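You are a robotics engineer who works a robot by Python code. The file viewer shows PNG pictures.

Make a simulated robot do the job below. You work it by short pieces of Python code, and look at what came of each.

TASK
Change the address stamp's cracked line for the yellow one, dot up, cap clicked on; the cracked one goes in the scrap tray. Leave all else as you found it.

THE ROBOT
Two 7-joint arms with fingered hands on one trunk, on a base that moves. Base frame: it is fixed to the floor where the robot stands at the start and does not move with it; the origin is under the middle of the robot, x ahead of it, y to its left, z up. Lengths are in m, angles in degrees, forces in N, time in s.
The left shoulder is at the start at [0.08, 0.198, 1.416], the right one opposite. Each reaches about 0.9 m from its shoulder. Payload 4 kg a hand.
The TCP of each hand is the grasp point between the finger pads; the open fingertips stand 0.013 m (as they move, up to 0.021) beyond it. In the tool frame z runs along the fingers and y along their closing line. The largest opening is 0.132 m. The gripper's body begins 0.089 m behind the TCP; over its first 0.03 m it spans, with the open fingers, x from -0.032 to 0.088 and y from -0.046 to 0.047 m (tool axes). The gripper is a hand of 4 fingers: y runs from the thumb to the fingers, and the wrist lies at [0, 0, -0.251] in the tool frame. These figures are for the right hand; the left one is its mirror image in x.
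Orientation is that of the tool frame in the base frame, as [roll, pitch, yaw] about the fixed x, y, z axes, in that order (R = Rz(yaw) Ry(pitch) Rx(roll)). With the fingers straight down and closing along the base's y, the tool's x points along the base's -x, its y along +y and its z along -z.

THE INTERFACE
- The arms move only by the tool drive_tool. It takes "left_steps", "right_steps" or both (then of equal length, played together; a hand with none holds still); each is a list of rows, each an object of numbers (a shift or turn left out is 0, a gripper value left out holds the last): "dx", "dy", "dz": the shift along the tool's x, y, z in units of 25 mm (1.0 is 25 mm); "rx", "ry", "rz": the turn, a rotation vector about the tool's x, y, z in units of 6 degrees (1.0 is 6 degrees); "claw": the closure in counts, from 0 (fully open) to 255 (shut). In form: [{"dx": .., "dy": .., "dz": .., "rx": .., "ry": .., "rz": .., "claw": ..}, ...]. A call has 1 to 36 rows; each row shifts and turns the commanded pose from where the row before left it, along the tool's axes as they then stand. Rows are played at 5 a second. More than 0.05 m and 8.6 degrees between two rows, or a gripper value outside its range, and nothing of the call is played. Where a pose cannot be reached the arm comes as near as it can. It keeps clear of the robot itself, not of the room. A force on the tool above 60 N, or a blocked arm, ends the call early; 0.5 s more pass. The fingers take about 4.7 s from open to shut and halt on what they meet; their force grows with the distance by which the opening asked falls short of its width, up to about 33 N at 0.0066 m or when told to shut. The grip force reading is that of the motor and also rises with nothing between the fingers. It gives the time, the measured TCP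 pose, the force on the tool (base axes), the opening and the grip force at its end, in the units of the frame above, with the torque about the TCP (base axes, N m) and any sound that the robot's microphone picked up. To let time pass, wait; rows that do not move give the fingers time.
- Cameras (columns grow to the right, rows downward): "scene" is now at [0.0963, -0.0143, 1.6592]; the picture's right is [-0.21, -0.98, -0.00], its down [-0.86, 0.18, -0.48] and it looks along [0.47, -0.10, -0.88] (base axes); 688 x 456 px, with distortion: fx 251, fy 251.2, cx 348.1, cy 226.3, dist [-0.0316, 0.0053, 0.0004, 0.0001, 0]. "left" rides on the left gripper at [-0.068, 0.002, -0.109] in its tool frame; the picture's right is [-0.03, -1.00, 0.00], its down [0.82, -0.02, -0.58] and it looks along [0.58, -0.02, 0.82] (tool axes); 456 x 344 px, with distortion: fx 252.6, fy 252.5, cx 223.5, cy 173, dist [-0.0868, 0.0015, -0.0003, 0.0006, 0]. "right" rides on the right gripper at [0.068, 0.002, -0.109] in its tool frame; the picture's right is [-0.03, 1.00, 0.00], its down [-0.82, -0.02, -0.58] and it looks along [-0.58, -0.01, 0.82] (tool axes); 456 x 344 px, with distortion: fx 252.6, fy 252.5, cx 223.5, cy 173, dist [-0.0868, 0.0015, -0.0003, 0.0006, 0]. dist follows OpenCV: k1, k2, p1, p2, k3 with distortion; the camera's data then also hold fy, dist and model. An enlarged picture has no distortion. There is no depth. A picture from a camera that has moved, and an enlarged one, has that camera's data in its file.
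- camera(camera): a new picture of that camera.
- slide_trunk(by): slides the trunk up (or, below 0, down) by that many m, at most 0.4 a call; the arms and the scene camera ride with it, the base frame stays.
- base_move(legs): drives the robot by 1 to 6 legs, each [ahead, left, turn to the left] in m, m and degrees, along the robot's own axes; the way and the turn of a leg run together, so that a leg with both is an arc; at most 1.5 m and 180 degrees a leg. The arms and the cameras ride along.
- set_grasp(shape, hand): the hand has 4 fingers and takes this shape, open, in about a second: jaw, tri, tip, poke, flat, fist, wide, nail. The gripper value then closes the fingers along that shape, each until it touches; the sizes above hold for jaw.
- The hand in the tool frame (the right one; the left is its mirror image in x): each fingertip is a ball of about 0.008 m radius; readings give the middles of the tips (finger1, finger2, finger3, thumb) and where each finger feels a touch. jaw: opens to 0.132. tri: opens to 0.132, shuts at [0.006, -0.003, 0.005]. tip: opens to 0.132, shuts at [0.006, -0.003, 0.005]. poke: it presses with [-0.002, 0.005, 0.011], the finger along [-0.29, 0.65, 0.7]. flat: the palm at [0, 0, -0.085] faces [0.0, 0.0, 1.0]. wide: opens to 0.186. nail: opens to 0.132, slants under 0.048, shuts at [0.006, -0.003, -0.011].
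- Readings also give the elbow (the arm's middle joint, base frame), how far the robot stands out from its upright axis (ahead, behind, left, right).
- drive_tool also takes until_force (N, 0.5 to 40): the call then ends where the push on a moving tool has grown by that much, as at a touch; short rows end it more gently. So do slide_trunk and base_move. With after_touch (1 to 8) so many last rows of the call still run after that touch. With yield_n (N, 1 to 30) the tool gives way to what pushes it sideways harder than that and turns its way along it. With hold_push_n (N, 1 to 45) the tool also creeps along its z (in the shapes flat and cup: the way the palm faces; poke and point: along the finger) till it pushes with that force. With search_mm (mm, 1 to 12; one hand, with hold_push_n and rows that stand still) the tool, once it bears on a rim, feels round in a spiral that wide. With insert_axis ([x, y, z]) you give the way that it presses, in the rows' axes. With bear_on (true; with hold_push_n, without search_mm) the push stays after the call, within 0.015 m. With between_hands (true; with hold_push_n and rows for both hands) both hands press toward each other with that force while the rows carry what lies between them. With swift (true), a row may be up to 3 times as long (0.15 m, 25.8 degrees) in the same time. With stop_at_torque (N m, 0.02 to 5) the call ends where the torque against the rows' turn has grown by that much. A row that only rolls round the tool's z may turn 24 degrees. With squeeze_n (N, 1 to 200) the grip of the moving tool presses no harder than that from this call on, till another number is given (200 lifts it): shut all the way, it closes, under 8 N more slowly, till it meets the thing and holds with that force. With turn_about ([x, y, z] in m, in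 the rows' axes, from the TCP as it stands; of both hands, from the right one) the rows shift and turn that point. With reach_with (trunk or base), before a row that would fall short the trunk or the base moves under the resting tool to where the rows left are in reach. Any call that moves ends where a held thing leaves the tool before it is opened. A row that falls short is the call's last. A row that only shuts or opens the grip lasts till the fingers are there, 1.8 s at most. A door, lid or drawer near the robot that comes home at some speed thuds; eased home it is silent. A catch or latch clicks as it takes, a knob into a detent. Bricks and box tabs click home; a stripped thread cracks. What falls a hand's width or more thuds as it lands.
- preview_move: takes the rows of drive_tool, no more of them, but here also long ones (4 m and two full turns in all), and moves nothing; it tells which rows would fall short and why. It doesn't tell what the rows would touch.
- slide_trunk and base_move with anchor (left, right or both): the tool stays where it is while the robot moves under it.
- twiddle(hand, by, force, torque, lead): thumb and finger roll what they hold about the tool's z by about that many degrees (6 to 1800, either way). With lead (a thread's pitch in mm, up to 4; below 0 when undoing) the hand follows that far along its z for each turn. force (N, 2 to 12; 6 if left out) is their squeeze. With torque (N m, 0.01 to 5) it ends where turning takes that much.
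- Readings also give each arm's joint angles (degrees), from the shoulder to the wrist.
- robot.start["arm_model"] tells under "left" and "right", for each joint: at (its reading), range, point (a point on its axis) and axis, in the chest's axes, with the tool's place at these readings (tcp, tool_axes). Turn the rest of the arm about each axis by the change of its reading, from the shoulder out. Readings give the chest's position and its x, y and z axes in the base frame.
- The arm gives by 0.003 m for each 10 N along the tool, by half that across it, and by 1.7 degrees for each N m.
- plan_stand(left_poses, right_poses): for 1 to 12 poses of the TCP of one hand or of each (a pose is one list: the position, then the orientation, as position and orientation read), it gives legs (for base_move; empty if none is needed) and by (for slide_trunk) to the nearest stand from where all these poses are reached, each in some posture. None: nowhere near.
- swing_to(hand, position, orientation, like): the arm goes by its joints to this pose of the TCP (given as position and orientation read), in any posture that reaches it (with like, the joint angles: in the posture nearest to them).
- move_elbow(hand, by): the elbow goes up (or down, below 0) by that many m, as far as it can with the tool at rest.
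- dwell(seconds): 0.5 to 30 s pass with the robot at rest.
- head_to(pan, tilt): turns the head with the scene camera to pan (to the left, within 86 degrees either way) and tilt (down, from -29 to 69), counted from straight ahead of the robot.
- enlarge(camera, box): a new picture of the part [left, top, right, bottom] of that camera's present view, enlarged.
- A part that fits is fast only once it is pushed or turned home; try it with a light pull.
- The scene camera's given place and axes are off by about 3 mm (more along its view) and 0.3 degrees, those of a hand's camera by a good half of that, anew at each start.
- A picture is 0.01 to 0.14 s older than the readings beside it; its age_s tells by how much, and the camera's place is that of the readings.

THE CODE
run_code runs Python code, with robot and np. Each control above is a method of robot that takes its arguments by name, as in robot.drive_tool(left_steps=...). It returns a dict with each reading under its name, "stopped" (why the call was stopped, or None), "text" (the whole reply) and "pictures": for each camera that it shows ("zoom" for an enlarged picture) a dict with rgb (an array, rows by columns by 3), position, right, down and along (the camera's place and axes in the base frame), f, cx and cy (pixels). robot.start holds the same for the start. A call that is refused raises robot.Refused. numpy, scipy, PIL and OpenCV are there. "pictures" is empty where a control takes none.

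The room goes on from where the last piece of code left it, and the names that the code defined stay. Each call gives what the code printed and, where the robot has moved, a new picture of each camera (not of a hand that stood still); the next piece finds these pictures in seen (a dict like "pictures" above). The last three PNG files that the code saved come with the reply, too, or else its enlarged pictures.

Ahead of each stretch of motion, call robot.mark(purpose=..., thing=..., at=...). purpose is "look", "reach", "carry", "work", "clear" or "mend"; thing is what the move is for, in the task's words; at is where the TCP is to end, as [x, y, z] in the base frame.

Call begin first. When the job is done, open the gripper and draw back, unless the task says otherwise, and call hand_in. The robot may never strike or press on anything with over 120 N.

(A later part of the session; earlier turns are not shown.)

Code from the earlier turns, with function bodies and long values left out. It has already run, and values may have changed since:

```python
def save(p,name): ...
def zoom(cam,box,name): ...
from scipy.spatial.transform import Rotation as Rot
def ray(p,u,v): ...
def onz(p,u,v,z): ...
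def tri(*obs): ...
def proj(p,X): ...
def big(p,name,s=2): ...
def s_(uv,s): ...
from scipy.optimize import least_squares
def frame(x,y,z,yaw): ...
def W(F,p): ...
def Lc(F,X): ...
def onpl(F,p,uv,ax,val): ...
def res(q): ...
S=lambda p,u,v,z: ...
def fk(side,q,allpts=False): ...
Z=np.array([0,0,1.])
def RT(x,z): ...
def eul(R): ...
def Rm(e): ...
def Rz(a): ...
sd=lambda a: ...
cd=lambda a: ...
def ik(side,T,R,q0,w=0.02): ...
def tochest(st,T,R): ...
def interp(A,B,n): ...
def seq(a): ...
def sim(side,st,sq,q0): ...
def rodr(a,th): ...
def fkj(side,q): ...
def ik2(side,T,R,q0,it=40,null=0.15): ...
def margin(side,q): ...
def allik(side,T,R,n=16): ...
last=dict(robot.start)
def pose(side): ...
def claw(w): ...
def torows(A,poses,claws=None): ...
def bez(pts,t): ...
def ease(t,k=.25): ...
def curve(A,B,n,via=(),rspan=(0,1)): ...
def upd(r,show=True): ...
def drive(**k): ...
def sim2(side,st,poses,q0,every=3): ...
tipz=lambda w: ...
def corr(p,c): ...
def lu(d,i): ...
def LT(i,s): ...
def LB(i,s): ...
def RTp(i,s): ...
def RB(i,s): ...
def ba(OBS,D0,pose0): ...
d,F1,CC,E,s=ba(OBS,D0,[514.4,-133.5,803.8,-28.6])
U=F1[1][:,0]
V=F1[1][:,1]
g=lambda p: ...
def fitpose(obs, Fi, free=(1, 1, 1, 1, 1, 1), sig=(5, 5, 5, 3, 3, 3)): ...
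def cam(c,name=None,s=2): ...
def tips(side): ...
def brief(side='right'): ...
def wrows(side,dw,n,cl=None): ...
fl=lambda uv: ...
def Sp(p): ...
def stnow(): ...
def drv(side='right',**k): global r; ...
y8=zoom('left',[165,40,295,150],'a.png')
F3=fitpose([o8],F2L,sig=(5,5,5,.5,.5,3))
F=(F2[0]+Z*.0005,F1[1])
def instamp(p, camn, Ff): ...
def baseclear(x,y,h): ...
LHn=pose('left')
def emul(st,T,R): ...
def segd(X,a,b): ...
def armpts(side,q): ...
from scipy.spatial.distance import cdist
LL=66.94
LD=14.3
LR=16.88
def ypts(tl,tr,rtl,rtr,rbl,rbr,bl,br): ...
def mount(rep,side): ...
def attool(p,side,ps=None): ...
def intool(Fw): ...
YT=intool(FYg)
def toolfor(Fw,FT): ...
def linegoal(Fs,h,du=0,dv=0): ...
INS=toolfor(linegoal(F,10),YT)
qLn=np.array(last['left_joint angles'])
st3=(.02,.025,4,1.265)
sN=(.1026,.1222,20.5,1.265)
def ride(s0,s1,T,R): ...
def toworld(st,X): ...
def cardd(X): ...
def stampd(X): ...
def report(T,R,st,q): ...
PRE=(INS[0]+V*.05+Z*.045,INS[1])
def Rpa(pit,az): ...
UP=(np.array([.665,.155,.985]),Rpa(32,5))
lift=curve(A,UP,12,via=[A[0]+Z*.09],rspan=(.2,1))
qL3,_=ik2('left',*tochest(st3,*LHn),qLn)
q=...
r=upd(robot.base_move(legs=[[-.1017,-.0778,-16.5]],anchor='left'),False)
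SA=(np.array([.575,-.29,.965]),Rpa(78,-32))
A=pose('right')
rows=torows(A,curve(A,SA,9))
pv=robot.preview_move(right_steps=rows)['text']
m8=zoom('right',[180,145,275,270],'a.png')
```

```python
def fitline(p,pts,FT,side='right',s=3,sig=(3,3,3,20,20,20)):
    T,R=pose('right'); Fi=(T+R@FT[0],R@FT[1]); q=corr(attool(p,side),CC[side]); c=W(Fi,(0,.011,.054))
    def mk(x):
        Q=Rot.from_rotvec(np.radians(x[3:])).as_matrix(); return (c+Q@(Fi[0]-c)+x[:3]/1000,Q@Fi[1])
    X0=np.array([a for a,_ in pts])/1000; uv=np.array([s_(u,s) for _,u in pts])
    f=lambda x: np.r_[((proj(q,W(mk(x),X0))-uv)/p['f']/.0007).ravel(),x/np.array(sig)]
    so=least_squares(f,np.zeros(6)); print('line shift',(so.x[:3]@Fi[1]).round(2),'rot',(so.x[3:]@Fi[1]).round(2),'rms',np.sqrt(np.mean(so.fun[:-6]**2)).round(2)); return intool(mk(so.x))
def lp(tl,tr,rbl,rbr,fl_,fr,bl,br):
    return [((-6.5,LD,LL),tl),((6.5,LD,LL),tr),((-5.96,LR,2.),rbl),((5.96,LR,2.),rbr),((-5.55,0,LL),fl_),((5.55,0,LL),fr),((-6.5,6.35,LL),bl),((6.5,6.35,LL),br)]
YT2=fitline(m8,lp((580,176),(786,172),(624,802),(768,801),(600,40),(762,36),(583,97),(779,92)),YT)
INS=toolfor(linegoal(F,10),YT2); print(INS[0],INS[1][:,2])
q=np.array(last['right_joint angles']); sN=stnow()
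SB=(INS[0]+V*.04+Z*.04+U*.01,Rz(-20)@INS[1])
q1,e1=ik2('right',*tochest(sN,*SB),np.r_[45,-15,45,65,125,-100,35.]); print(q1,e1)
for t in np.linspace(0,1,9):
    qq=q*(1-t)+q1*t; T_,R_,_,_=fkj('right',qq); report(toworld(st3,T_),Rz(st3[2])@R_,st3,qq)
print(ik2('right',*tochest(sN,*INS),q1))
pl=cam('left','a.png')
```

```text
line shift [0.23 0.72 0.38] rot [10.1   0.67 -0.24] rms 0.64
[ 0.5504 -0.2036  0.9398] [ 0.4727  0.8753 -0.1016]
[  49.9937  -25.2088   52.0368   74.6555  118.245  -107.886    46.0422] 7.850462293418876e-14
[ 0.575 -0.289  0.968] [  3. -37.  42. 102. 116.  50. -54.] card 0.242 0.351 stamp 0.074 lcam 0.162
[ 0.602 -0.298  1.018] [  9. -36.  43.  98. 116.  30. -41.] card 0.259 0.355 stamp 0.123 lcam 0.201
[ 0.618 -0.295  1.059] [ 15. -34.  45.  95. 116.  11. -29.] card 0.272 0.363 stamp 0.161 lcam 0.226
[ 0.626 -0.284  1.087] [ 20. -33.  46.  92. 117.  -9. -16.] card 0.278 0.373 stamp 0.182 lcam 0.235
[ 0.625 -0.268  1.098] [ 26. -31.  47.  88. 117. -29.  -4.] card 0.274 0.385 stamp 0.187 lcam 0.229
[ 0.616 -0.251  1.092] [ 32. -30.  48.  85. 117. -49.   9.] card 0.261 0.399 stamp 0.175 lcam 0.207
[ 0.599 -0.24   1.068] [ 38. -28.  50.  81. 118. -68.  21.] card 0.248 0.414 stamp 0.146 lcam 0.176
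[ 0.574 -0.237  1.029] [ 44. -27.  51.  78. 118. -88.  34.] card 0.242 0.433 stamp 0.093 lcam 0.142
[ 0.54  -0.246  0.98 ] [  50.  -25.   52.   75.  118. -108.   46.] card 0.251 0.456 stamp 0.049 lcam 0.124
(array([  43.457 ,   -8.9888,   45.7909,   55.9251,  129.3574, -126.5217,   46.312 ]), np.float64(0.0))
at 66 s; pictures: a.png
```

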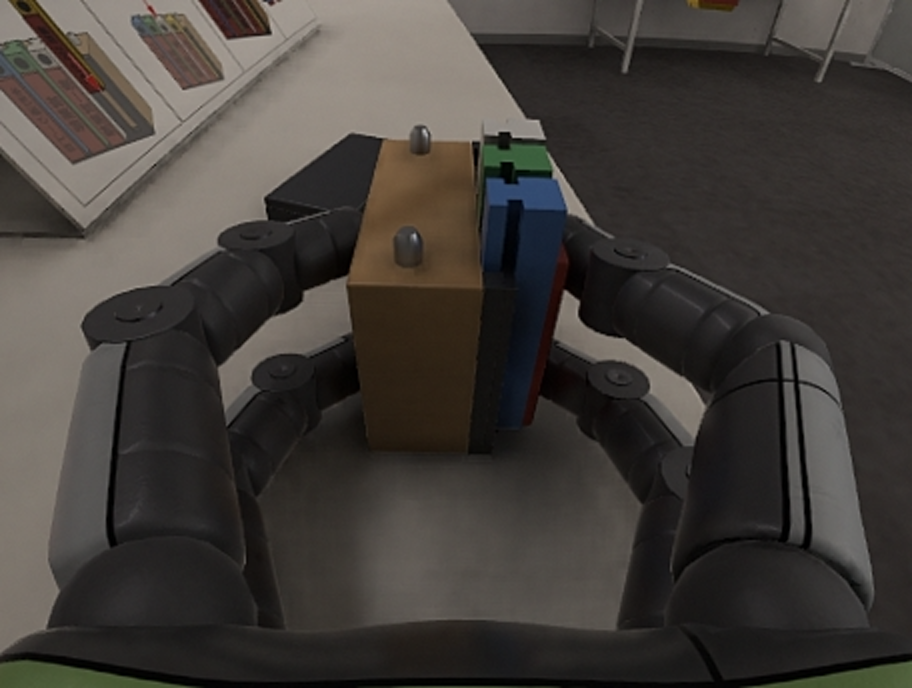

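```python
r=upd(robot.swing_to(hand='right',position=SB[0].tolist(),orientation=eul(SB[1]).tolist(),like=q1.tolist()),False); print(r['time_s'],r['stopped']); brief('right')
assert r['stopped'] is None and r['right_touch'][1] is not None and r['right_joint angles'][5]<0
Fn=(F[0]+np.array([.002,.002,.0005]),F[1])
G=toolfor(linegoal(Fn,20,du=.001,dv=.001),YT2)
A=pose('right'); rows=torows(A,curve(A,G,7,via=[G[0]+Z*.02]))
pv=robot.preview_move(right_steps=rows)['text']; print(pv); assert pv.startswith('every')
drv(right_steps=rows)
n1=zoom('left',[190,0,320,100],'a.png'); big(n1,'a.png',3)
n2=zoom('right',[150,145,300,305],'b.png'); big(n2,'b.png',3)
n3=zoom('scene',[370,180,410,220],'c.png'); big(n3,'c.png',2)
```

```text
71.2 None
right position [0.5397, -0.2431, 0.9792]
right orientation [177.3, -84.4, 44.2]
right ft_force [-0.6, 0.5, 0.0]
right torque [0.01, 0.01, -0.02]
right gripper_width 0.0109
right finger_force 3.6
right fingertips [[0.018, 0.004, 0.0005], [-0.0186, 0.0116, 0.0055], [-0.0189, -0.0091, 0.0056], [0.018, -0.0067, 0.0007]]
right touch [None, [-0.0188, 0.0067, 0.0047], [-0.0181, -0.0064, 0.0049], None]
right joint angles [49.8, -25.0, 50.7, 75.9, 118.4, -107.7, 45.8]
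every row is in reach
right fingertips at the last pose, as now bent (base frame): [[0.558, -0.203, 0.969], [0.565, -0.206, 0.932], [0.545, -0.195, 0.932], [0.548, -0.198, 0.969]]
t 73.3 stopped: None
right position [0.5534, -0.2035, 0.9514]
right orientation [-178.8, -84.0, 60.5]
right ft_force [0.0, -0.4, -0.3]
right torque [0.0, 0.02, -0.01]
right gripper_width 0.0101
right finger_force 3.0
right fingertips [[0.018, 0.003, 0.0014], [-0.018, 0.0117, 0.006], [-0.0183, -0.0107, 0.0062], [0.018, -0.0067, 0.0007]]
right touch [None, [-0.0178, 0.0064, 0.0057], [-0.0183, -0.006, 0.0058], None]
right joint angles [43.0, -9.0, 45.5, 58.6, 129.5, -126.3, 48.6]
right joints allow a turn about the tool's z of: [140.0, -230.0]
at 75 s; pictures: scene, right, a.png, b.png, c.png
```

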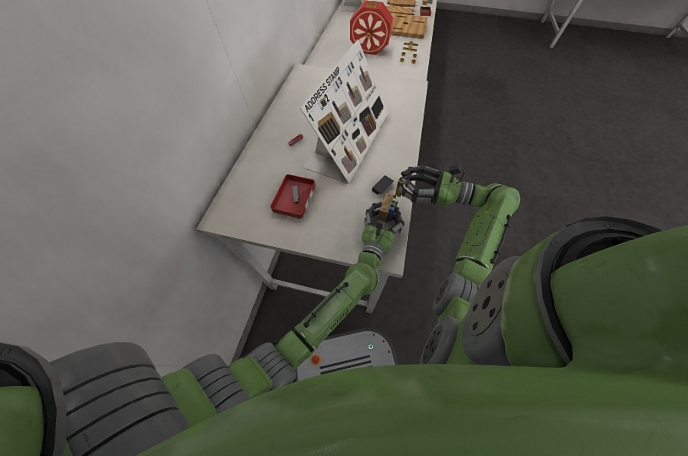

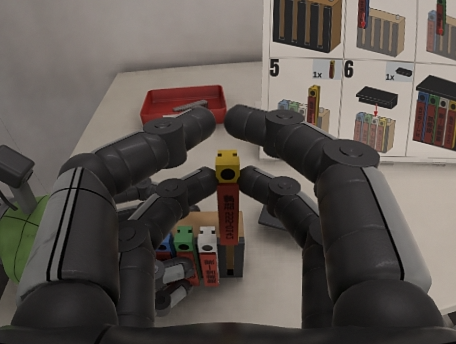

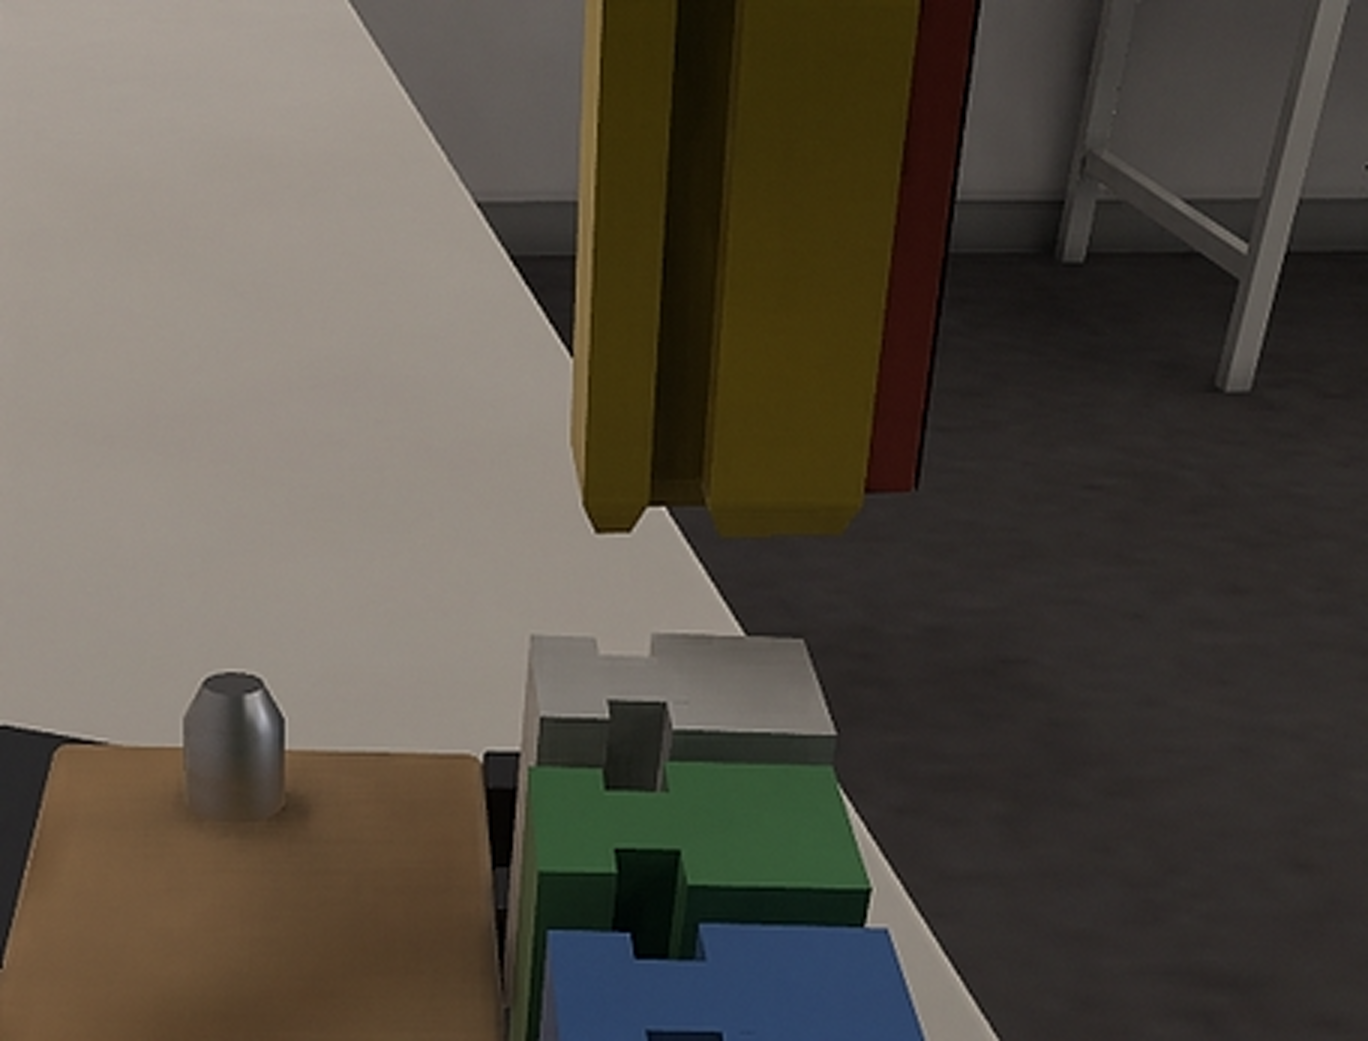

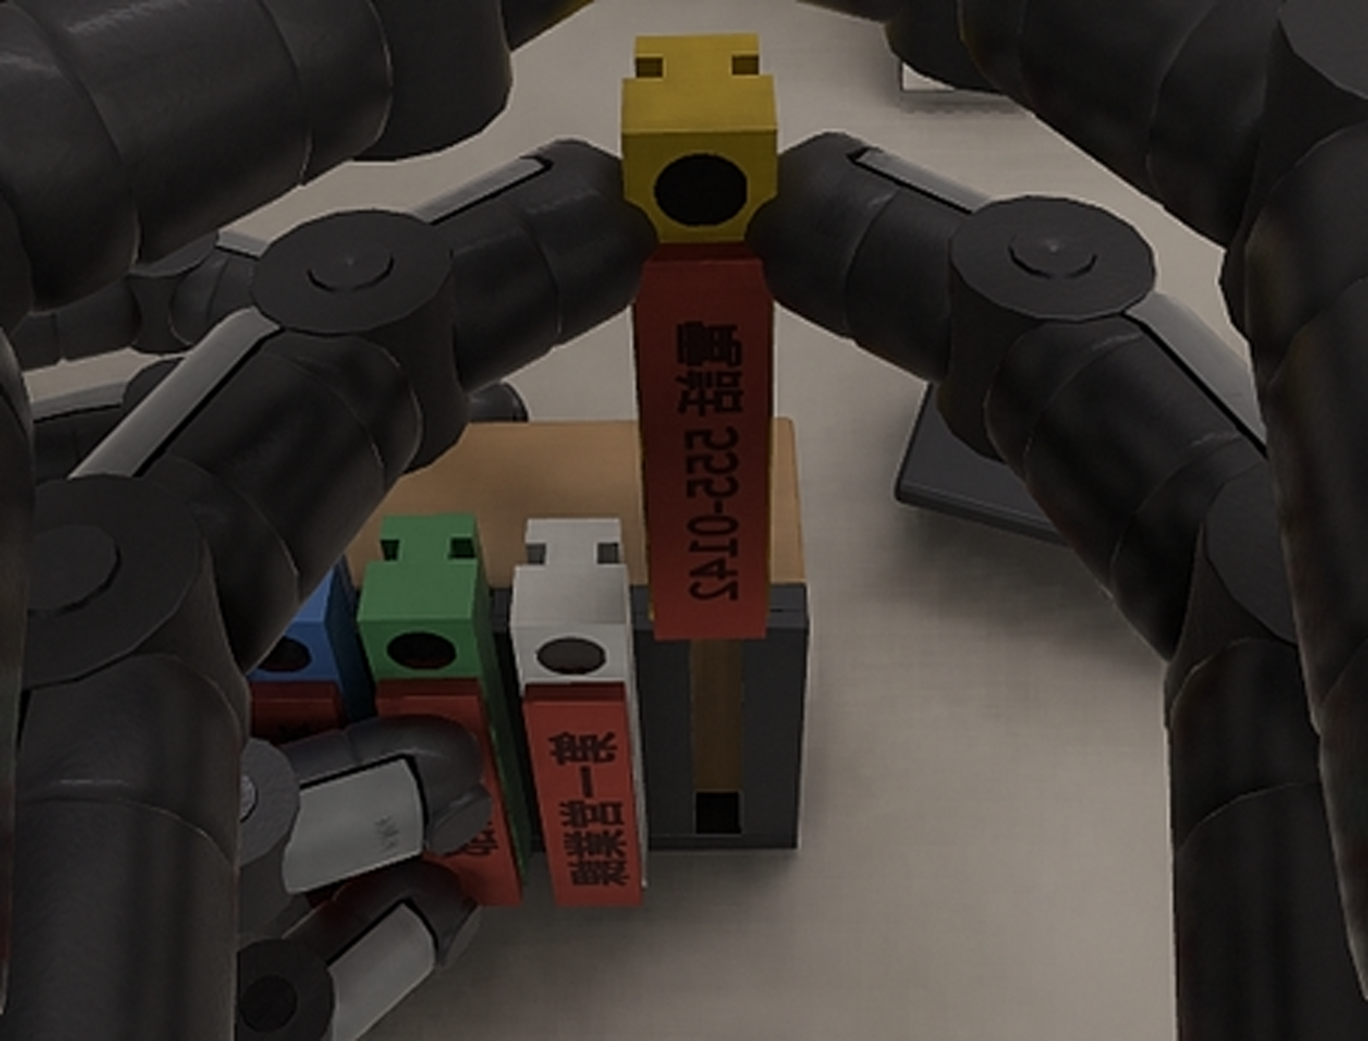

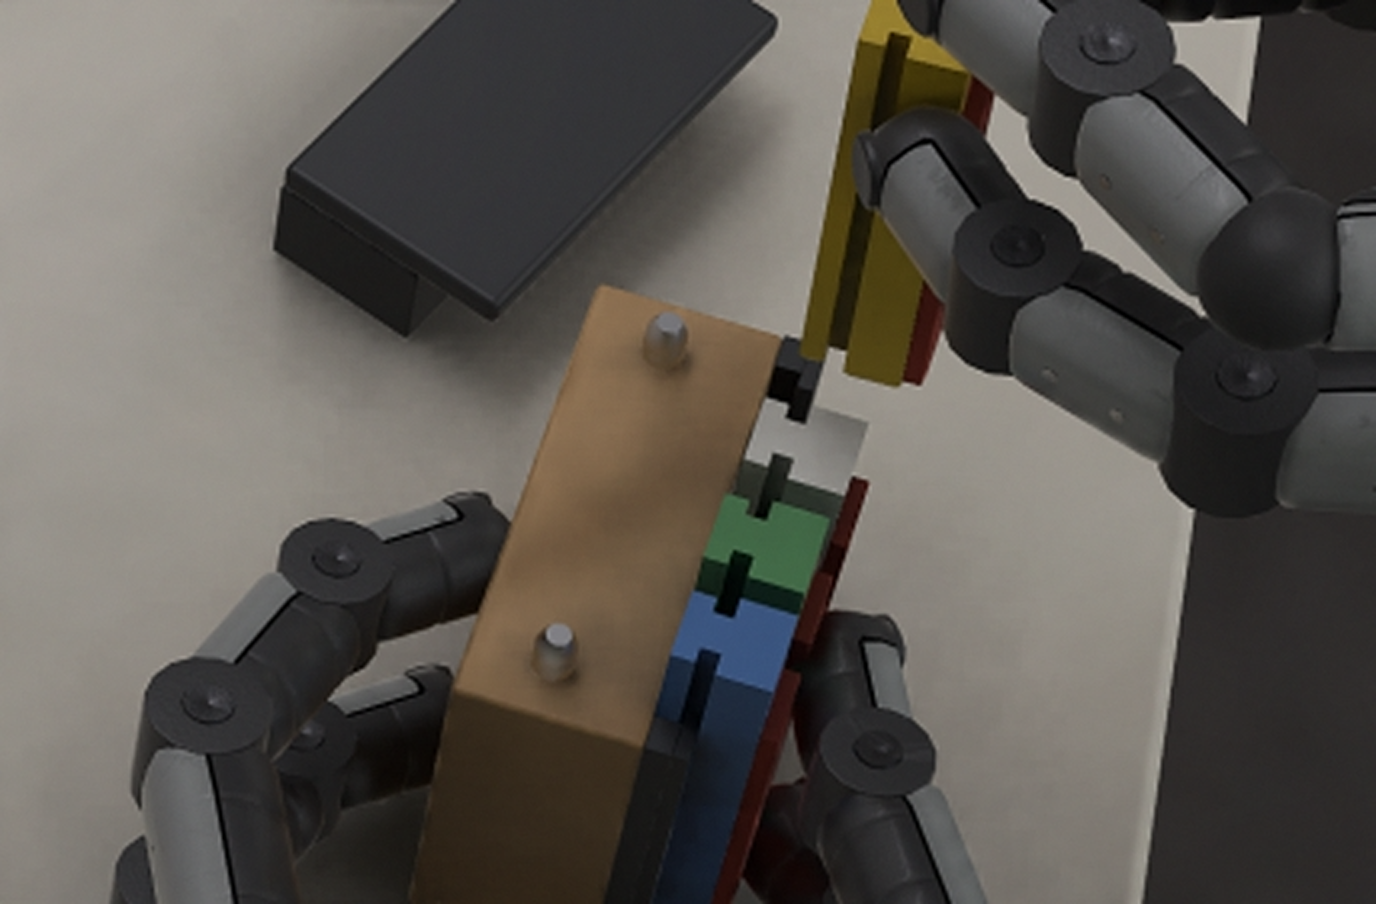

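```python
# stamp pose as seen by each camera
Lrel=lambda p,Ff:(np.stack([p['right'],p['down'],p['along']],1).T@(Ff[0]-p['position']),np.stack([p['right'],p['down'],p['along']],1).T@Ff[1])
def fromrel(p,rel): B=Rot.from_matrix(np.stack([p['right'],p['down'],p['along']],1)).as_matrix(); return (p['position']+B@rel[0],B@rel[1])
relL=Lrel(y8,F3)
def leftstamp(p,pts): return fitpose([(p,'left',3,pts)],fromrel(p,relL),sig=(1,1,1,.2,.2,.2))
ptsL=[(lambda d:(d.L,0,d.h),(56,743)),(lambda d:(d.L,d.wd,d.h),(483,753)),(LT(2,1),(803,639)),(LT(2,-1),(837,736)),((17.43,40.91,72.22),(887,928)),((16.43,26.7,72.22),(547,930))]
Fa=leftstamp(n1,ptsL)
n2t=attool(n2,'right')
Fb=fitpose([(n2t,'right',3,[(lambda d:(d.L,0,d.h),(792,418)),(lambda d:(d.L,d.wd,d.h),(806,582)),(lambda d:(d.L,d.wr,d.h),(810,627)),(lambda d:(d.L,d.wr,0),(798,848)),(LT(2,-1),(511,626)),(LT(2,1),(632,623)),((45.05-5.55,27.5,72.22),(527,520)),((45.05+5.55,27.5,72.22),(620,518)),((61.95,33.17,5.28),(718,834)),((28.15-6.5,40.95,72.22),(358,620)),((28.15+6.5,40.95,72.22),(477,619)),((45.05-5.96,44.36,7.3),(558,906)),((45.05+5.96,44.36,7.3),(643,906))])],Fn,sig=(5,5,2,.6,1,3))
na=instamp(n1,'left',Fa); nb_=instamp(n2t,'right',Fb)
def jointline(obsP,obsE,Fi):
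    def mk(x):
        Q=Rot.from_rotvec(np.radians(x[3:])).as_matrix(); return (Fi[0]+x[:3]/1000,Q@Fi[1])
    def f(x):
        Fl=mk(x); rr=[]
        for q,pts in obsP:
            rr+=list(((proj(q,W(Fl,np.array([a for a,_ in pts])/1000))-np.array([s_(u,3) for _,u in pts]))/q['f']/.0007).ravel())
        for q,(a,b),uv in obsE:
            e=proj(q,W(Fl,np.array([(a,b,0),(a,b,30)])/1000)); t=(e[1]-e[0])/np.linalg.norm(e[1]-e[0]); w_=np.array(s_(uv,3))-e[0]; rr.append((t[0]*w_[1]-t[1]*w_[0])/q['f']/.0005)
        return np.r_[rr,x/20]
    so=least_squares(f,np.zeros(6)); Fl=mk(so.x)
    print('rms',np.sqrt(np.mean(so.fun[:-6]**2)).round(2),'bottom in stamp',(1000*Lc(F,Fl[0])).round(2),'(goal 61.95, 27.4, 57.36)','up axis',np.degrees(Fl[1][:,2]@F[1])[:2].round(2),'yaw',np.degrees(Fl[1][:,0]@F[1][:,1]).round(2)); return Fl
Fl=jointline([(na,[((-5.55,0,1.5),(583,503)),((-6.5,LD,1.5),(863,508)),((-6.5,6.35,1.5),(711,506))]),(nb_,lp((622,134),(777,130),(655,640),(765,638),(636,36),(758,34),(622,79),(773,75)))],
  [(na,(-5.55,0),(604,0)),(na,(-6.5,LD),(920,0)),(na,(-6.5,6.35),(742,0))],linegoal(F,20))
print('stamp up by L',np.degrees(Fa[1][:,2]@F[1]),'by R',np.degrees(Fb[1][:,2]@F[1]))
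```

```text
fit shift uvw [-0.73  0.03  0.29] rot [-0.04 -0.16  0.2 ] rms 0.43
fit shift uvw [ 1.86 -0.34  0.98] rot [ 0.   -0.48  0.57] rms 0.97
rms 2.23 bottom in stamp [61.54 30.54 75.5 ] (goal 61.95, 27.4, 57.36) up axis [-0.5  -3.06] yaw 1.66
stamp up by L [ 0.8337  0.2669 57.2913] by R [ 0.4792  0.0006 57.2938]
at 75 s; pictures: none, as the robot has not moved
```

```python
for nme,uv,du in [('foot b',(583,503),-5.55),('foot t',(604,0),-5.55),('front b',(863,508),-6.5),('front t',(920,0),-6.5),('bback b',(711,506),-6.5),('bback t',(742,0),-6.5),('rub b',(914,491),-5.96),('farfoot b',(571,440),5.55),('farfoot t',(586,0),5.55)]:
    print(nme,(1000*onpl(F,na,s_(uv,3),0,(61.54+du)/1000)).round(2))
for nme,uv,v in [('rbl',(655,640),47.3),('rbr',(765,638),47.3),('tl',(622,134),42),('tr',(777,130),42),('fl',(636,36),27.7),('fr',(758,34),27.7),('slotl',(690,645),33.17),('slotr',(745,645),33.17),('slotbl',(694,834),33.17),('slotbr',(742,834),33.17)]:
    print(nme,(1000*onpl(F,nb_,s_(uv,3),1,v/1000)).round(2))
YT3=fitline(n2,lp((622,134),(777,130),(655,640),(765,638),(636,36),(758,34),(622,79),(773,75)),YT2)
T,R=pose('right'); print(1000*Lc(Fb,T+R@YT3[0]),np.degrees((R@YT3[1])[:,2]@Fb[1]))
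```

```text
foot b [55.99 30.16 77.11]
foot t [55.99 29.18 98.4 ]
front b [55.04 44.55 77.58]
front t [55.04 43.45 98.94]
bback b [55.04 36.69 77.44]
bback t [55.04 35.37 98.71]
rub b [55.58 47.14 78.31]
farfoot b [67.09 30.19 77.09]
farfoot t [67.09 29.19 96.92]
rbl [54.93 47.3  77.24]
rbr [66.76 47.3  77.2 ]
tl [ 54.34  42.   143.58]
tr [ 67.13  42.   143.62]
fl [ 55.31  27.7  143.08]
fr [ 66.23  27.7  142.98]
slotl [58.48 33.17 53.86]
slotr [65.3  33.17 53.62]
slotbl [58.19 33.17  5.05]
slotbr [65.11 33.17  4.77]
line shift [-0.09 -0.38 -0.81] rot [-3.05 -0.04  0.4 ] rms 0.9
[60.8738 31.8169 76.3108] [-0.107  -3.2142 57.2055]
at 75 s; pictures: none, as the robot has not moved
```

```python
def adjust(Fs,pt_mm,d_mm,tilt_u=0,tilt_v=0,yaw=0):
    # move tool so that stamp-frame point shifts by d; tilt_u/v: degrees that 'up' leans toward +u/+v; yaw: u axis toward +v
    T,R=pose('right'); u_,v_,w_=Fs[1].T; c=W(Fs,np.array(pt_mm)/1000)
    Q=Rot.from_rotvec(np.radians(tilt_u*np.cross(w_,u_)+tilt_v*np.cross(w_,v_)+yaw*np.cross(u_,v_))).as_matrix()
    return (c+Q@(T-c)+Fs[1]@np.array(d_mm)/1000,Q@R)
A=pose('right'); B=adjust(Fb,(60.85,30.2,75.7),(1.0,-3.0,-15),tilt_u=.1,tilt_v=2.9,yaw=-.5)
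robot.mark(purpose='carry',thing='yellow line',at=(B[0]-Z*.03).tolist())
drv(right_steps=torows(A,curve(A,B,5)))
n1=zoom('left',[190,0,320,100],'a.png'); big(n1,'a.png',3)
n2=zoom('right',[170,185,280,300],'b.png'); big(n2,'b.png',3)
n3=zoom('scene',[380,186,408,212],'c.png'); big(n3,'c.png',2)
```

```text
t 76.2 stopped: None
right position [0.5544, -0.2037, 0.9344]
right orientation [-176.2, -87.0, 58.3]
right ft_force [0.3, -0.1, -0.7]
right torque [0.01, 0.04, -0.01]
right gripper_width 0.0109
right finger_force 2.6
right fingertips [[0.018, 0.003, 0.0014], [-0.0181, 0.0138, 0.0058], [-0.0183, -0.0107, 0.0062], [0.0179, -0.0076, 0.0009]]
right touch [None, [-0.0179, 0.0063, 0.0058], [-0.018, -0.0061, 0.0061], None]
right joint angles [43.0, -6.5, 42.0, 54.7, 131.7, -126.5, 44.5]
right joints allow a turn about the tool's z of: [140.0, -220.0]
at 78 s; pictures: scene, right, a.png, b.png, c.png
```

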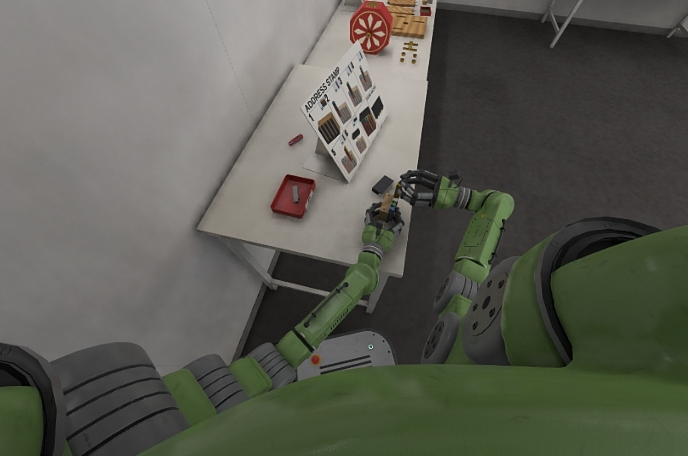

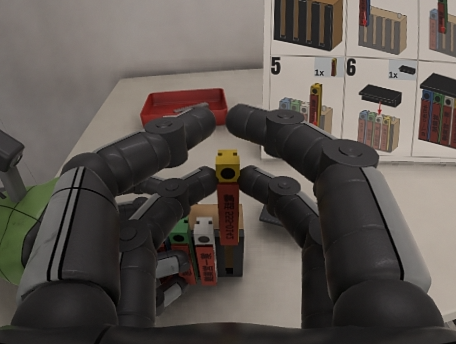

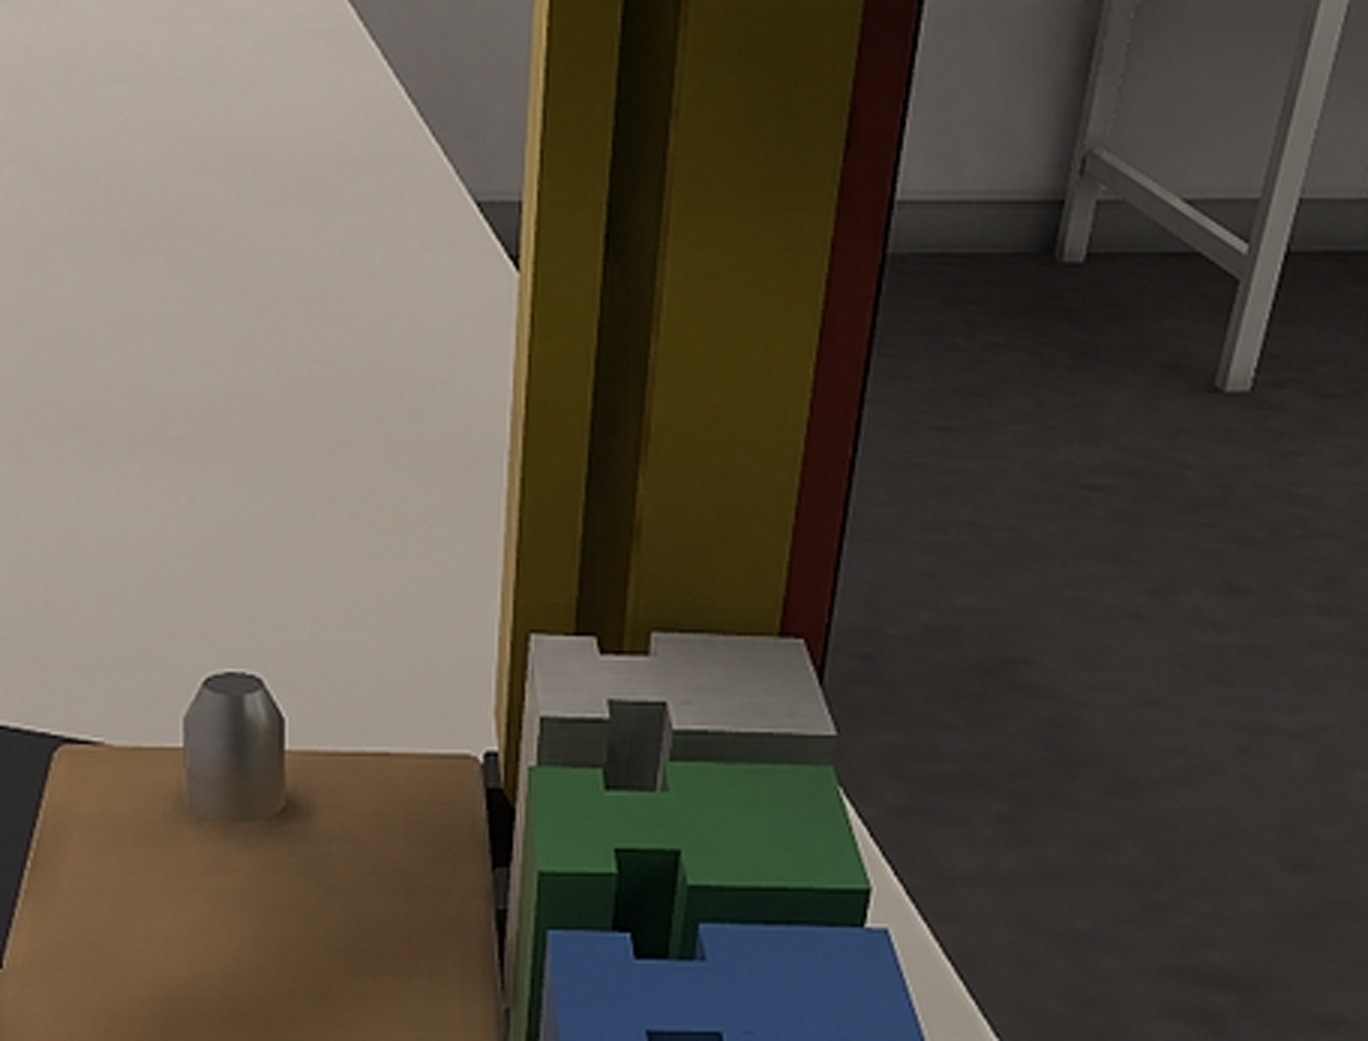

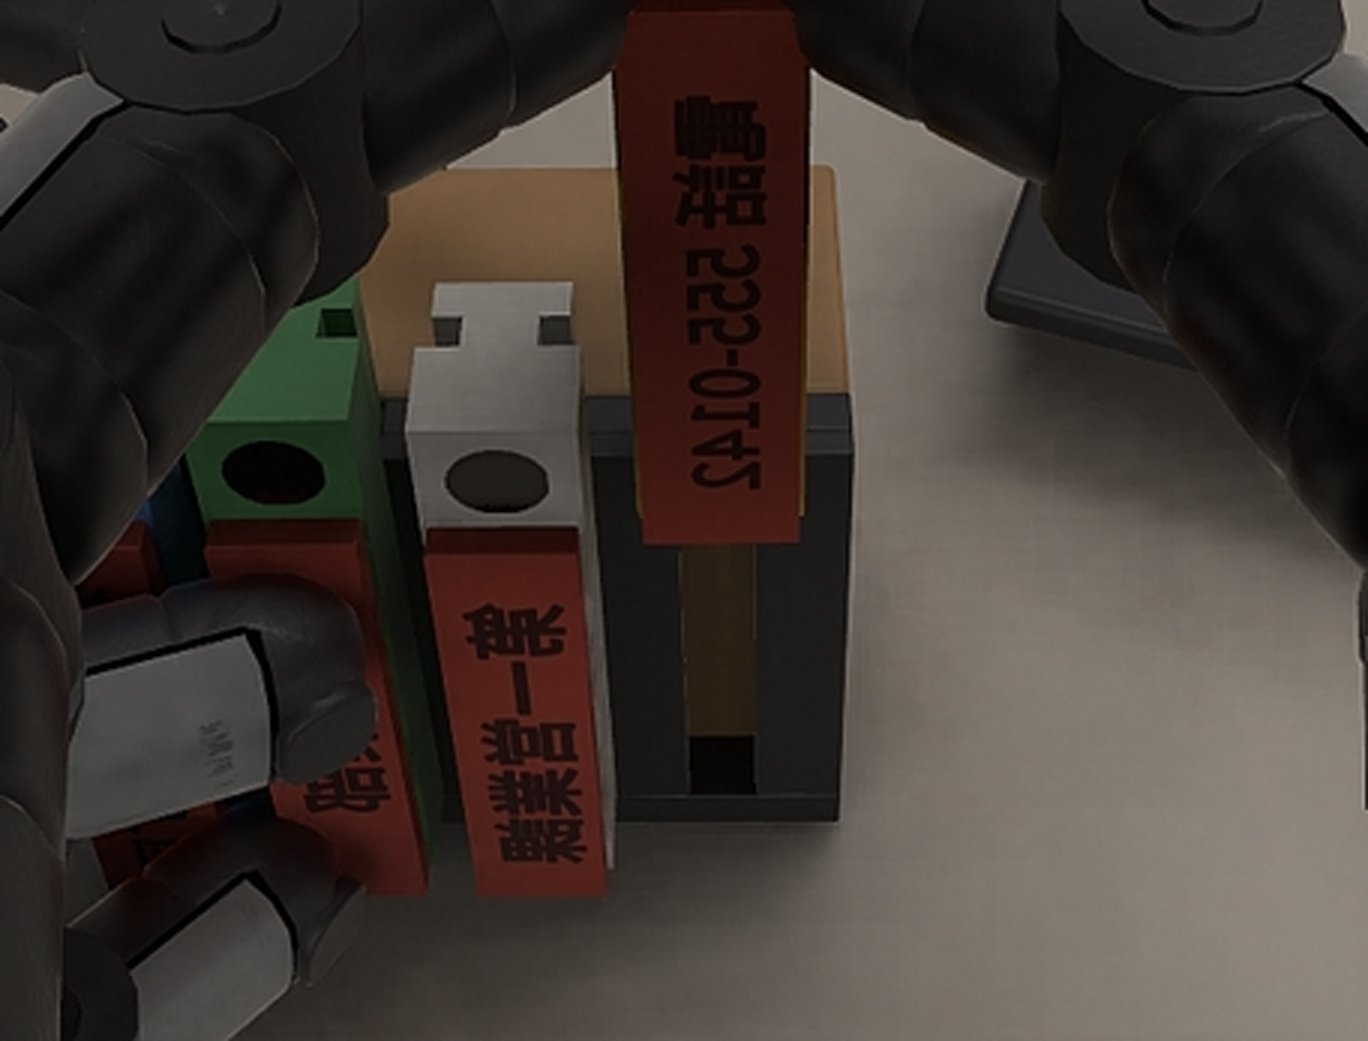

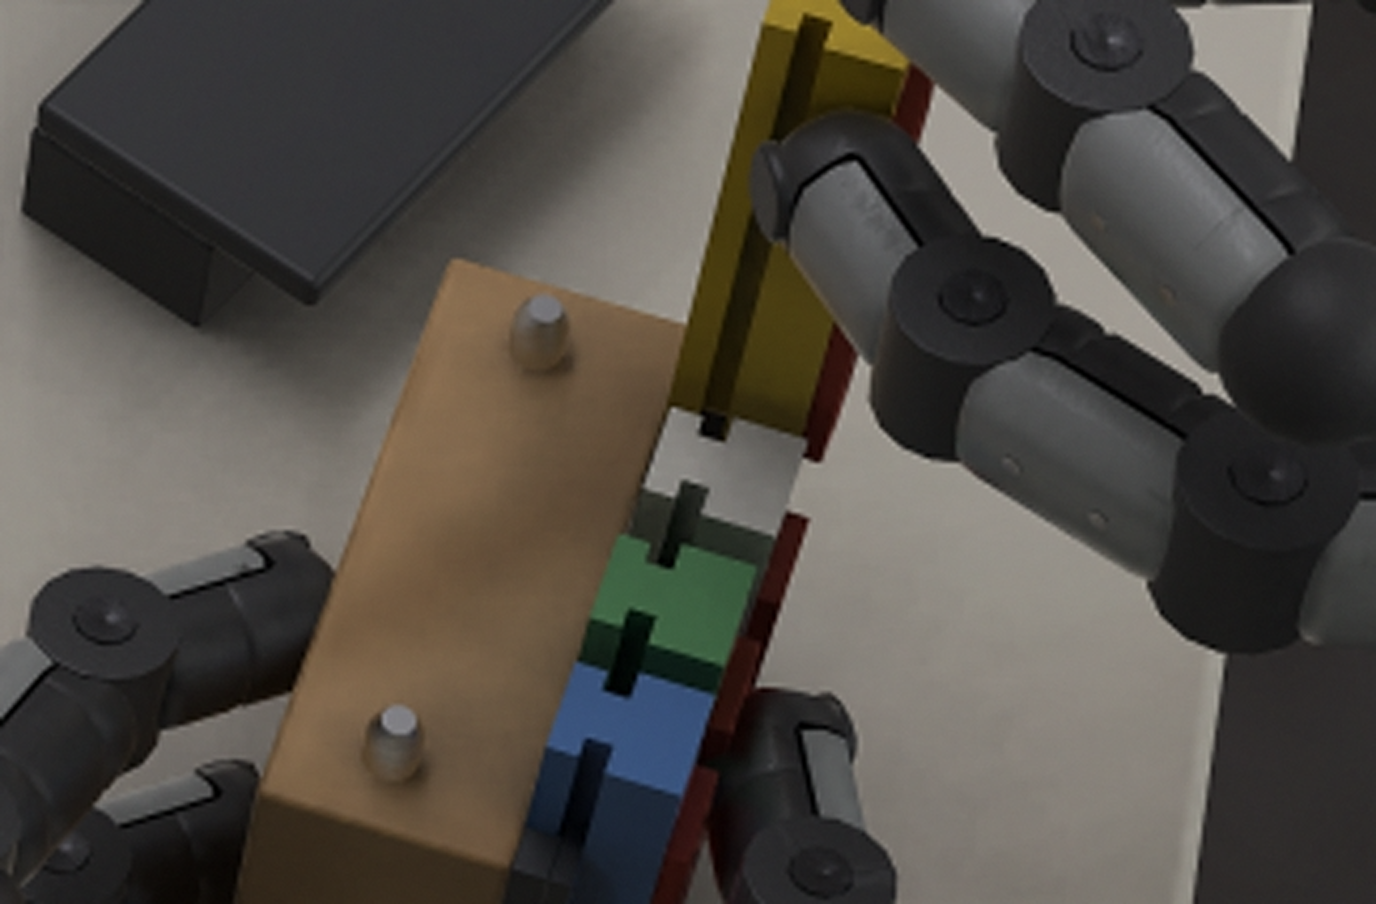

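```python
Fa=leftstamp(n1,ptsL); na=instamp(n1,'left',Fa); n2t=attool(n2,'right')
Fb=fitpose([(n2t,'right',3,[(lambda d:(d.L,0,d.h),(834,165)),(lambda d:(d.L,d.wd,d.h),(850,393)),(lambda d:(d.L,d.wr,d.h),(855,454)),(lambda d:(d.L,d.wr,0),(839,821)),(LT(2,-1),(407,434)),(LT(2,1),(580,431)),((45.05-5.55,27.5,72.22),(434,284)),((45.05+5.55,27.5,72.22),(573,282)),((61.85,33.17,5.28),(723,795)),((28.15+6.5,40.95,72.22),(347,420)),((45.05-5.96,44.36,7.3),(479,896)),((45.05+5.96,44.36,7.3),(607,897))])],Fb,sig=(2,2,2,.4,.6,1))
nb_=instamp(n2t,'right',Fb)
for nme,uv,du in [('foot b',(508,780),-5.55),('foot m',(513,630),-5.55),('foot t',(549,0),-5.55),('front b',(778,632),-6.5),('front t',(863,0),-6.5),('bback b',(629,650),-6.5),('bback t',(686,0),-6.5),('farfoot b',(495,715),5.55),('farfoot t',(535,0),5.55)]:
    print(nme,(1000*onpl(F,na,s_(uv,3),0,(61.9+du)/1000)).round(2))
for nme,uv,v in [('rbl',(643,545),44.2),('rbr',(799,542),44.2),('rl',(618,100),44.2),('rr',(808,100),44.2),('slotl',(679,550),33.17),('slotr',(757,550),33.17),('slotbl',(690,795),33.17),('slotbr',(757,795),33.17)]:
    print(nme,(1000*onpl(F,nb_,s_(uv,3),1,v/1000)).round(2))
```

```text
fit shift uvw [-0.73  0.03  0.29] rot [-0.04 -0.16  0.2 ] rms 0.43
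fit shift uvw [ 0.   -0.33 -0.86] rot [ 0.15 -0.04 -0.22] rms 0.93
foot b [56.35 27.29 62.49]
foot m [56.35 27.   70.57]
foot t [56.35 26.69 98.28]
front b [55.4  41.13 71.22]
front t [55.4  40.93 98.82]
bback b [55.4  33.25 70.05]
bback t [55.4  32.87 98.59]
farfoot b [67.45 26.99 61.93]
farfoot t [67.45 26.68 96.8 ]
rbl [56.08 44.2  61.01]
rbr [68.09 44.2  61.18]
rl [ 56.01  44.2  108.32]
rr [ 68.13  44.2  108.08]
slotl [58.47 33.17 44.6 ]
slotr [65.14 33.17 44.49]
slotbl [58.65 33.17  5.05]
slotbr [65.12 33.17  4.95]
at 78 s; pictures: none, as the robot has not moved
```

```python
u_,v_,w_=Fb[1].T
rows=wrows('right',-w_*.006-u_*.0002+v_*.00015,4)+wrows('right',-w_*.024+v_*.0004,7)
robot.mark(purpose='work',thing='yellow line',at=(pose('right')[0]-Z*.03).tolist())
drv(right_steps=rows,until_force=2.5)
n1=zoom('left',[190,0,320,100],'a.png'); big(n1,'a.png',2)
n2=zoom('right',[150,145,300,305],'b.png'); big(n2,'b.png',3)
n3=zoom('scene',[380,186,408,212],'c.png')
```

```text
t 79.3 stopped: stopped in row 5 (right hand): the force on the tool changed by as much as was asked; the commanded pose now lies on the row's line, as far along as the tool got
right position [0.5541, -0.2051, 0.9316]
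right orientation [-176.5, -87.0, 58.6]
right ft_force [-0.4, 0.0, 1.2]
right torque [0.01, 0.01, -0.02]
right gripper_width 0.0117
right finger_force 2.9
right fingertips [[0.0176, 0.0054, 0.0025], [-0.0181, 0.0138, 0.0058], [-0.0183, -0.0107, 0.0062], [0.0183, -0.0093, 0.0021]]
right touch [None, [-0.0177, 0.007, 0.0059], [-0.0181, -0.0056, 0.0061], None]
right joint angles [43.2, -6.2, 41.6, 54.3, 131.7, -126.6, 44.0]
right joints allow a turn about the tool's z of: [140.0, -220.0]
stopped in row 5 (right hand): the force on the tool changed by as much as was asked; the commanded pose now lies on the row's line, as far along as the tool got
at 80 s; pictures: scene, right, a.png, b.png, c.png
```

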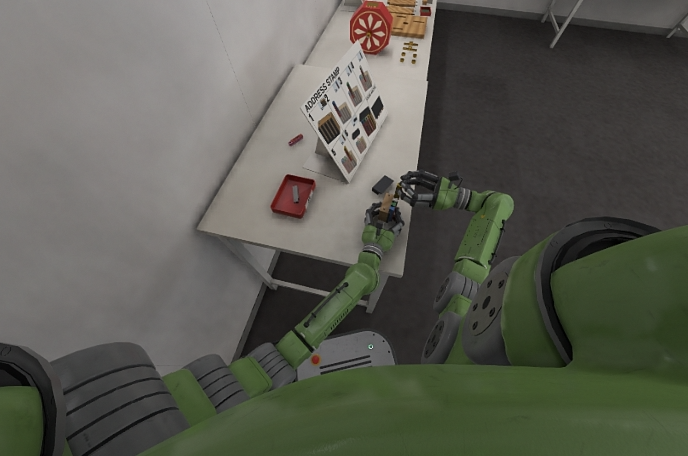

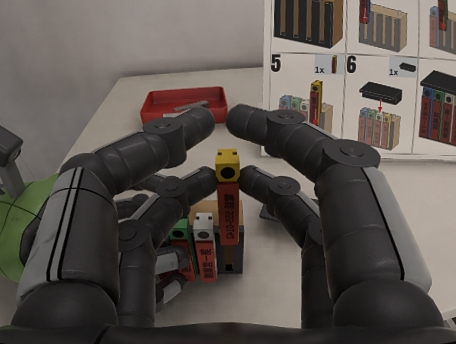

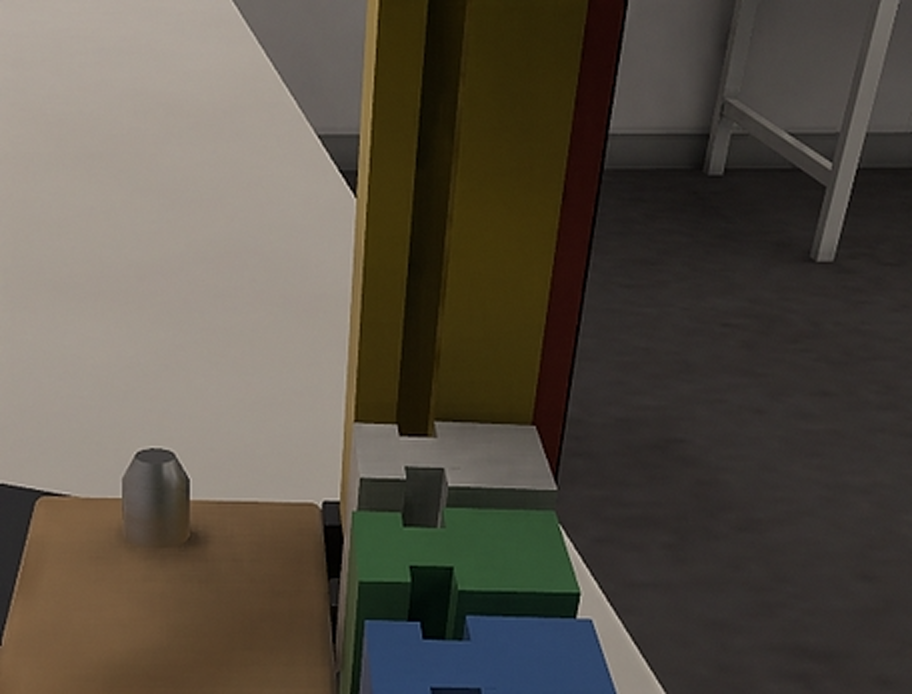

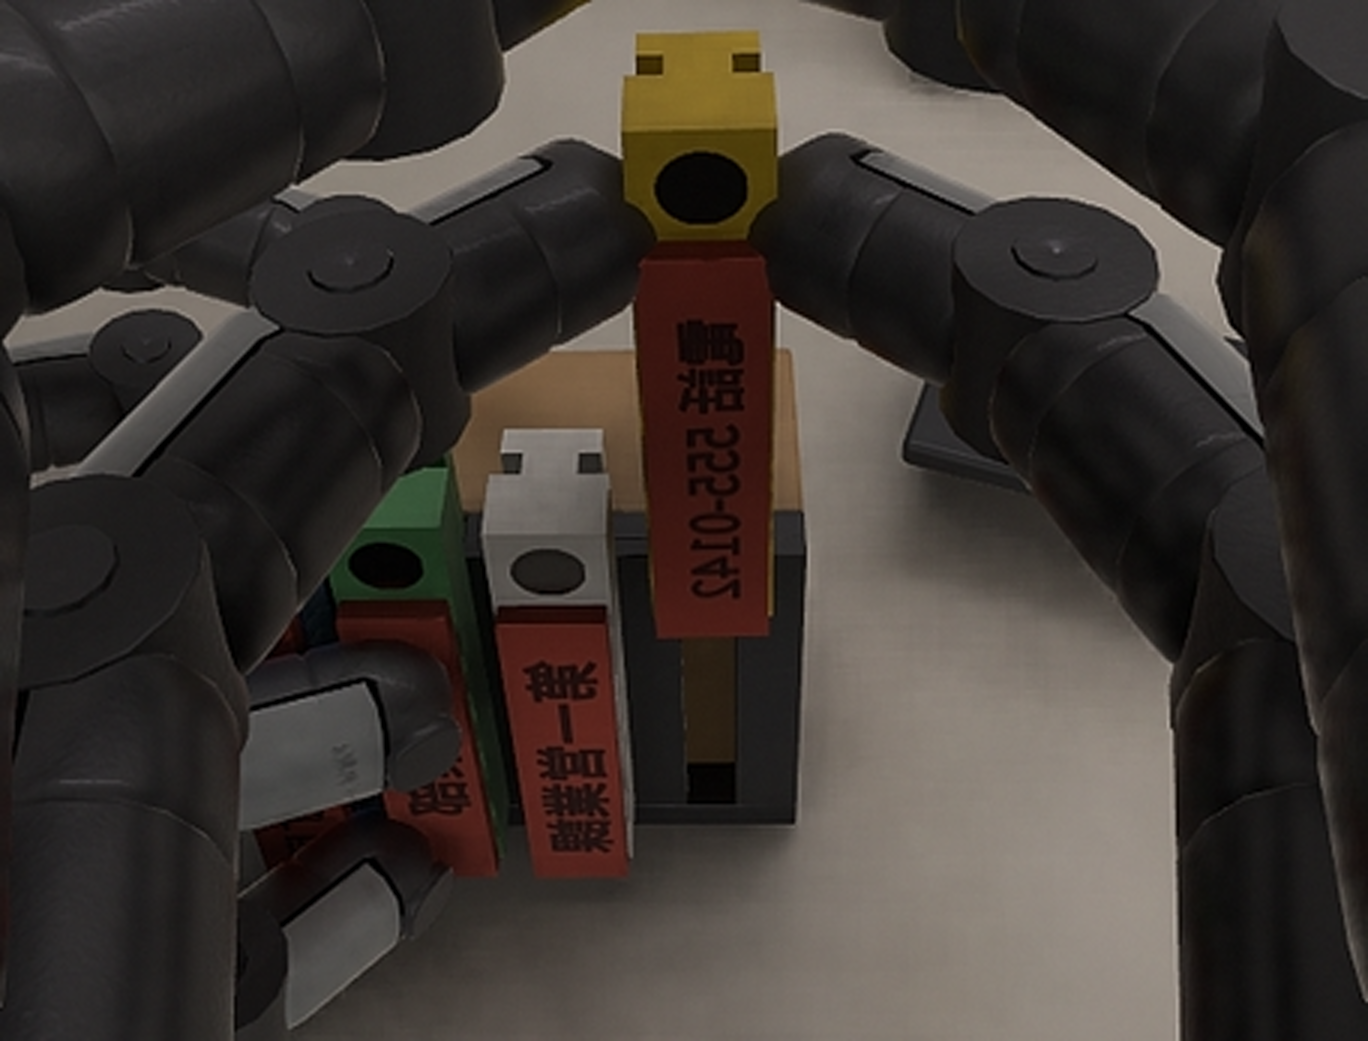

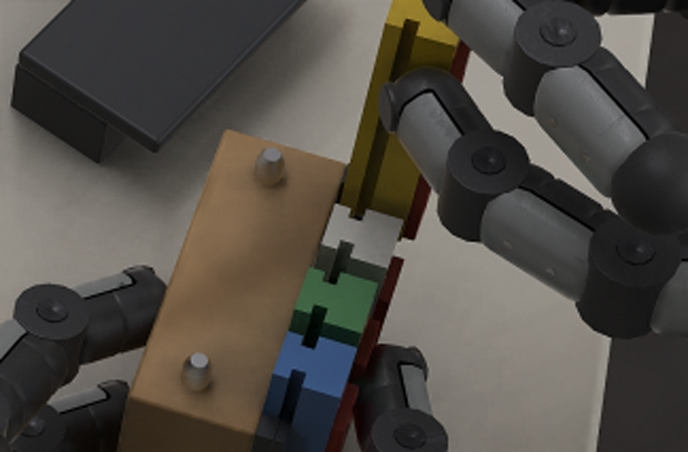

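```python
na=instamp(n1,'left',leftstamp(n1,ptsL)); n2t=attool(n2,'right')
Fb=fitpose([(n2t,'right',3,[(lambda d:(d.L,0,d.h),(790,349)),(lambda d:(d.L,d.wd,d.h),(803,510)),(lambda d:(d.L,d.wr,d.h),(807,555)),(lambda d:(d.L,d.wr,0),(796,824)),(LT(2,-1),(481,537)),(LT(2,1),(608,534)),((45.05-5.55,27.5,72.22),(501,430)),((45.05+5.55,27.5,72.22),(603,429)),((61.85,33.17,5.28),(711,804)),((45.05-5.96,44.36,7.3),(534,878)),((45.05+5.96,44.36,7.3),(627,878))])],Fb,sig=(2,2,2,.4,.6,1))
nb_=instamp(n2t,'right',Fb)
for nme,uv,du in [('foot m',(355,420),-5.55),('foot t',(380,0),-5.55),('front b',(532,421),-6.5),('front t',(588,0),-6.5),('farfoot b',(340,515),5.55),('farfoot t',(368,0),5.55)]:
    print(nme,(1000*onpl(F,na,s_(uv,2),0,(62.4+du)/1000)).round(2))
for nme,uv,v in [('rbl',(657,638),45.1),('rbr',(769,635),45.1),('slotl',(680,642),33.17),('slotr',(737,642),33.17)]:
    print(nme,(1000*onpl(F,nb_,s_(uv,3),1,v/1000)).round(2))
```

```text
fit shift uvw [-0.73  0.03  0.29] rot [-0.04 -0.16  0.2 ] rms 0.43
fit shift uvw [0.26 0.36 0.54] rot [ 0.01 -0.05  0.24] rms 0.55
foot m [56.85 28.1  70.42]
foot t [56.85 27.7  98.23]
front b [55.9  42.3  71.09]
front t [55.9  41.89 98.77]
farfoot b [67.95 28.17 58.32]
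farfoot t [67.95 27.57 96.75]
rbl [56.38 45.1  58.87]
rbr [68.33 45.1  59.13]
slotl [58.47 33.17 41.27]
slotr [65.29 33.17 41.11]
at 80 s; pictures: none, as the robot has not moved
```

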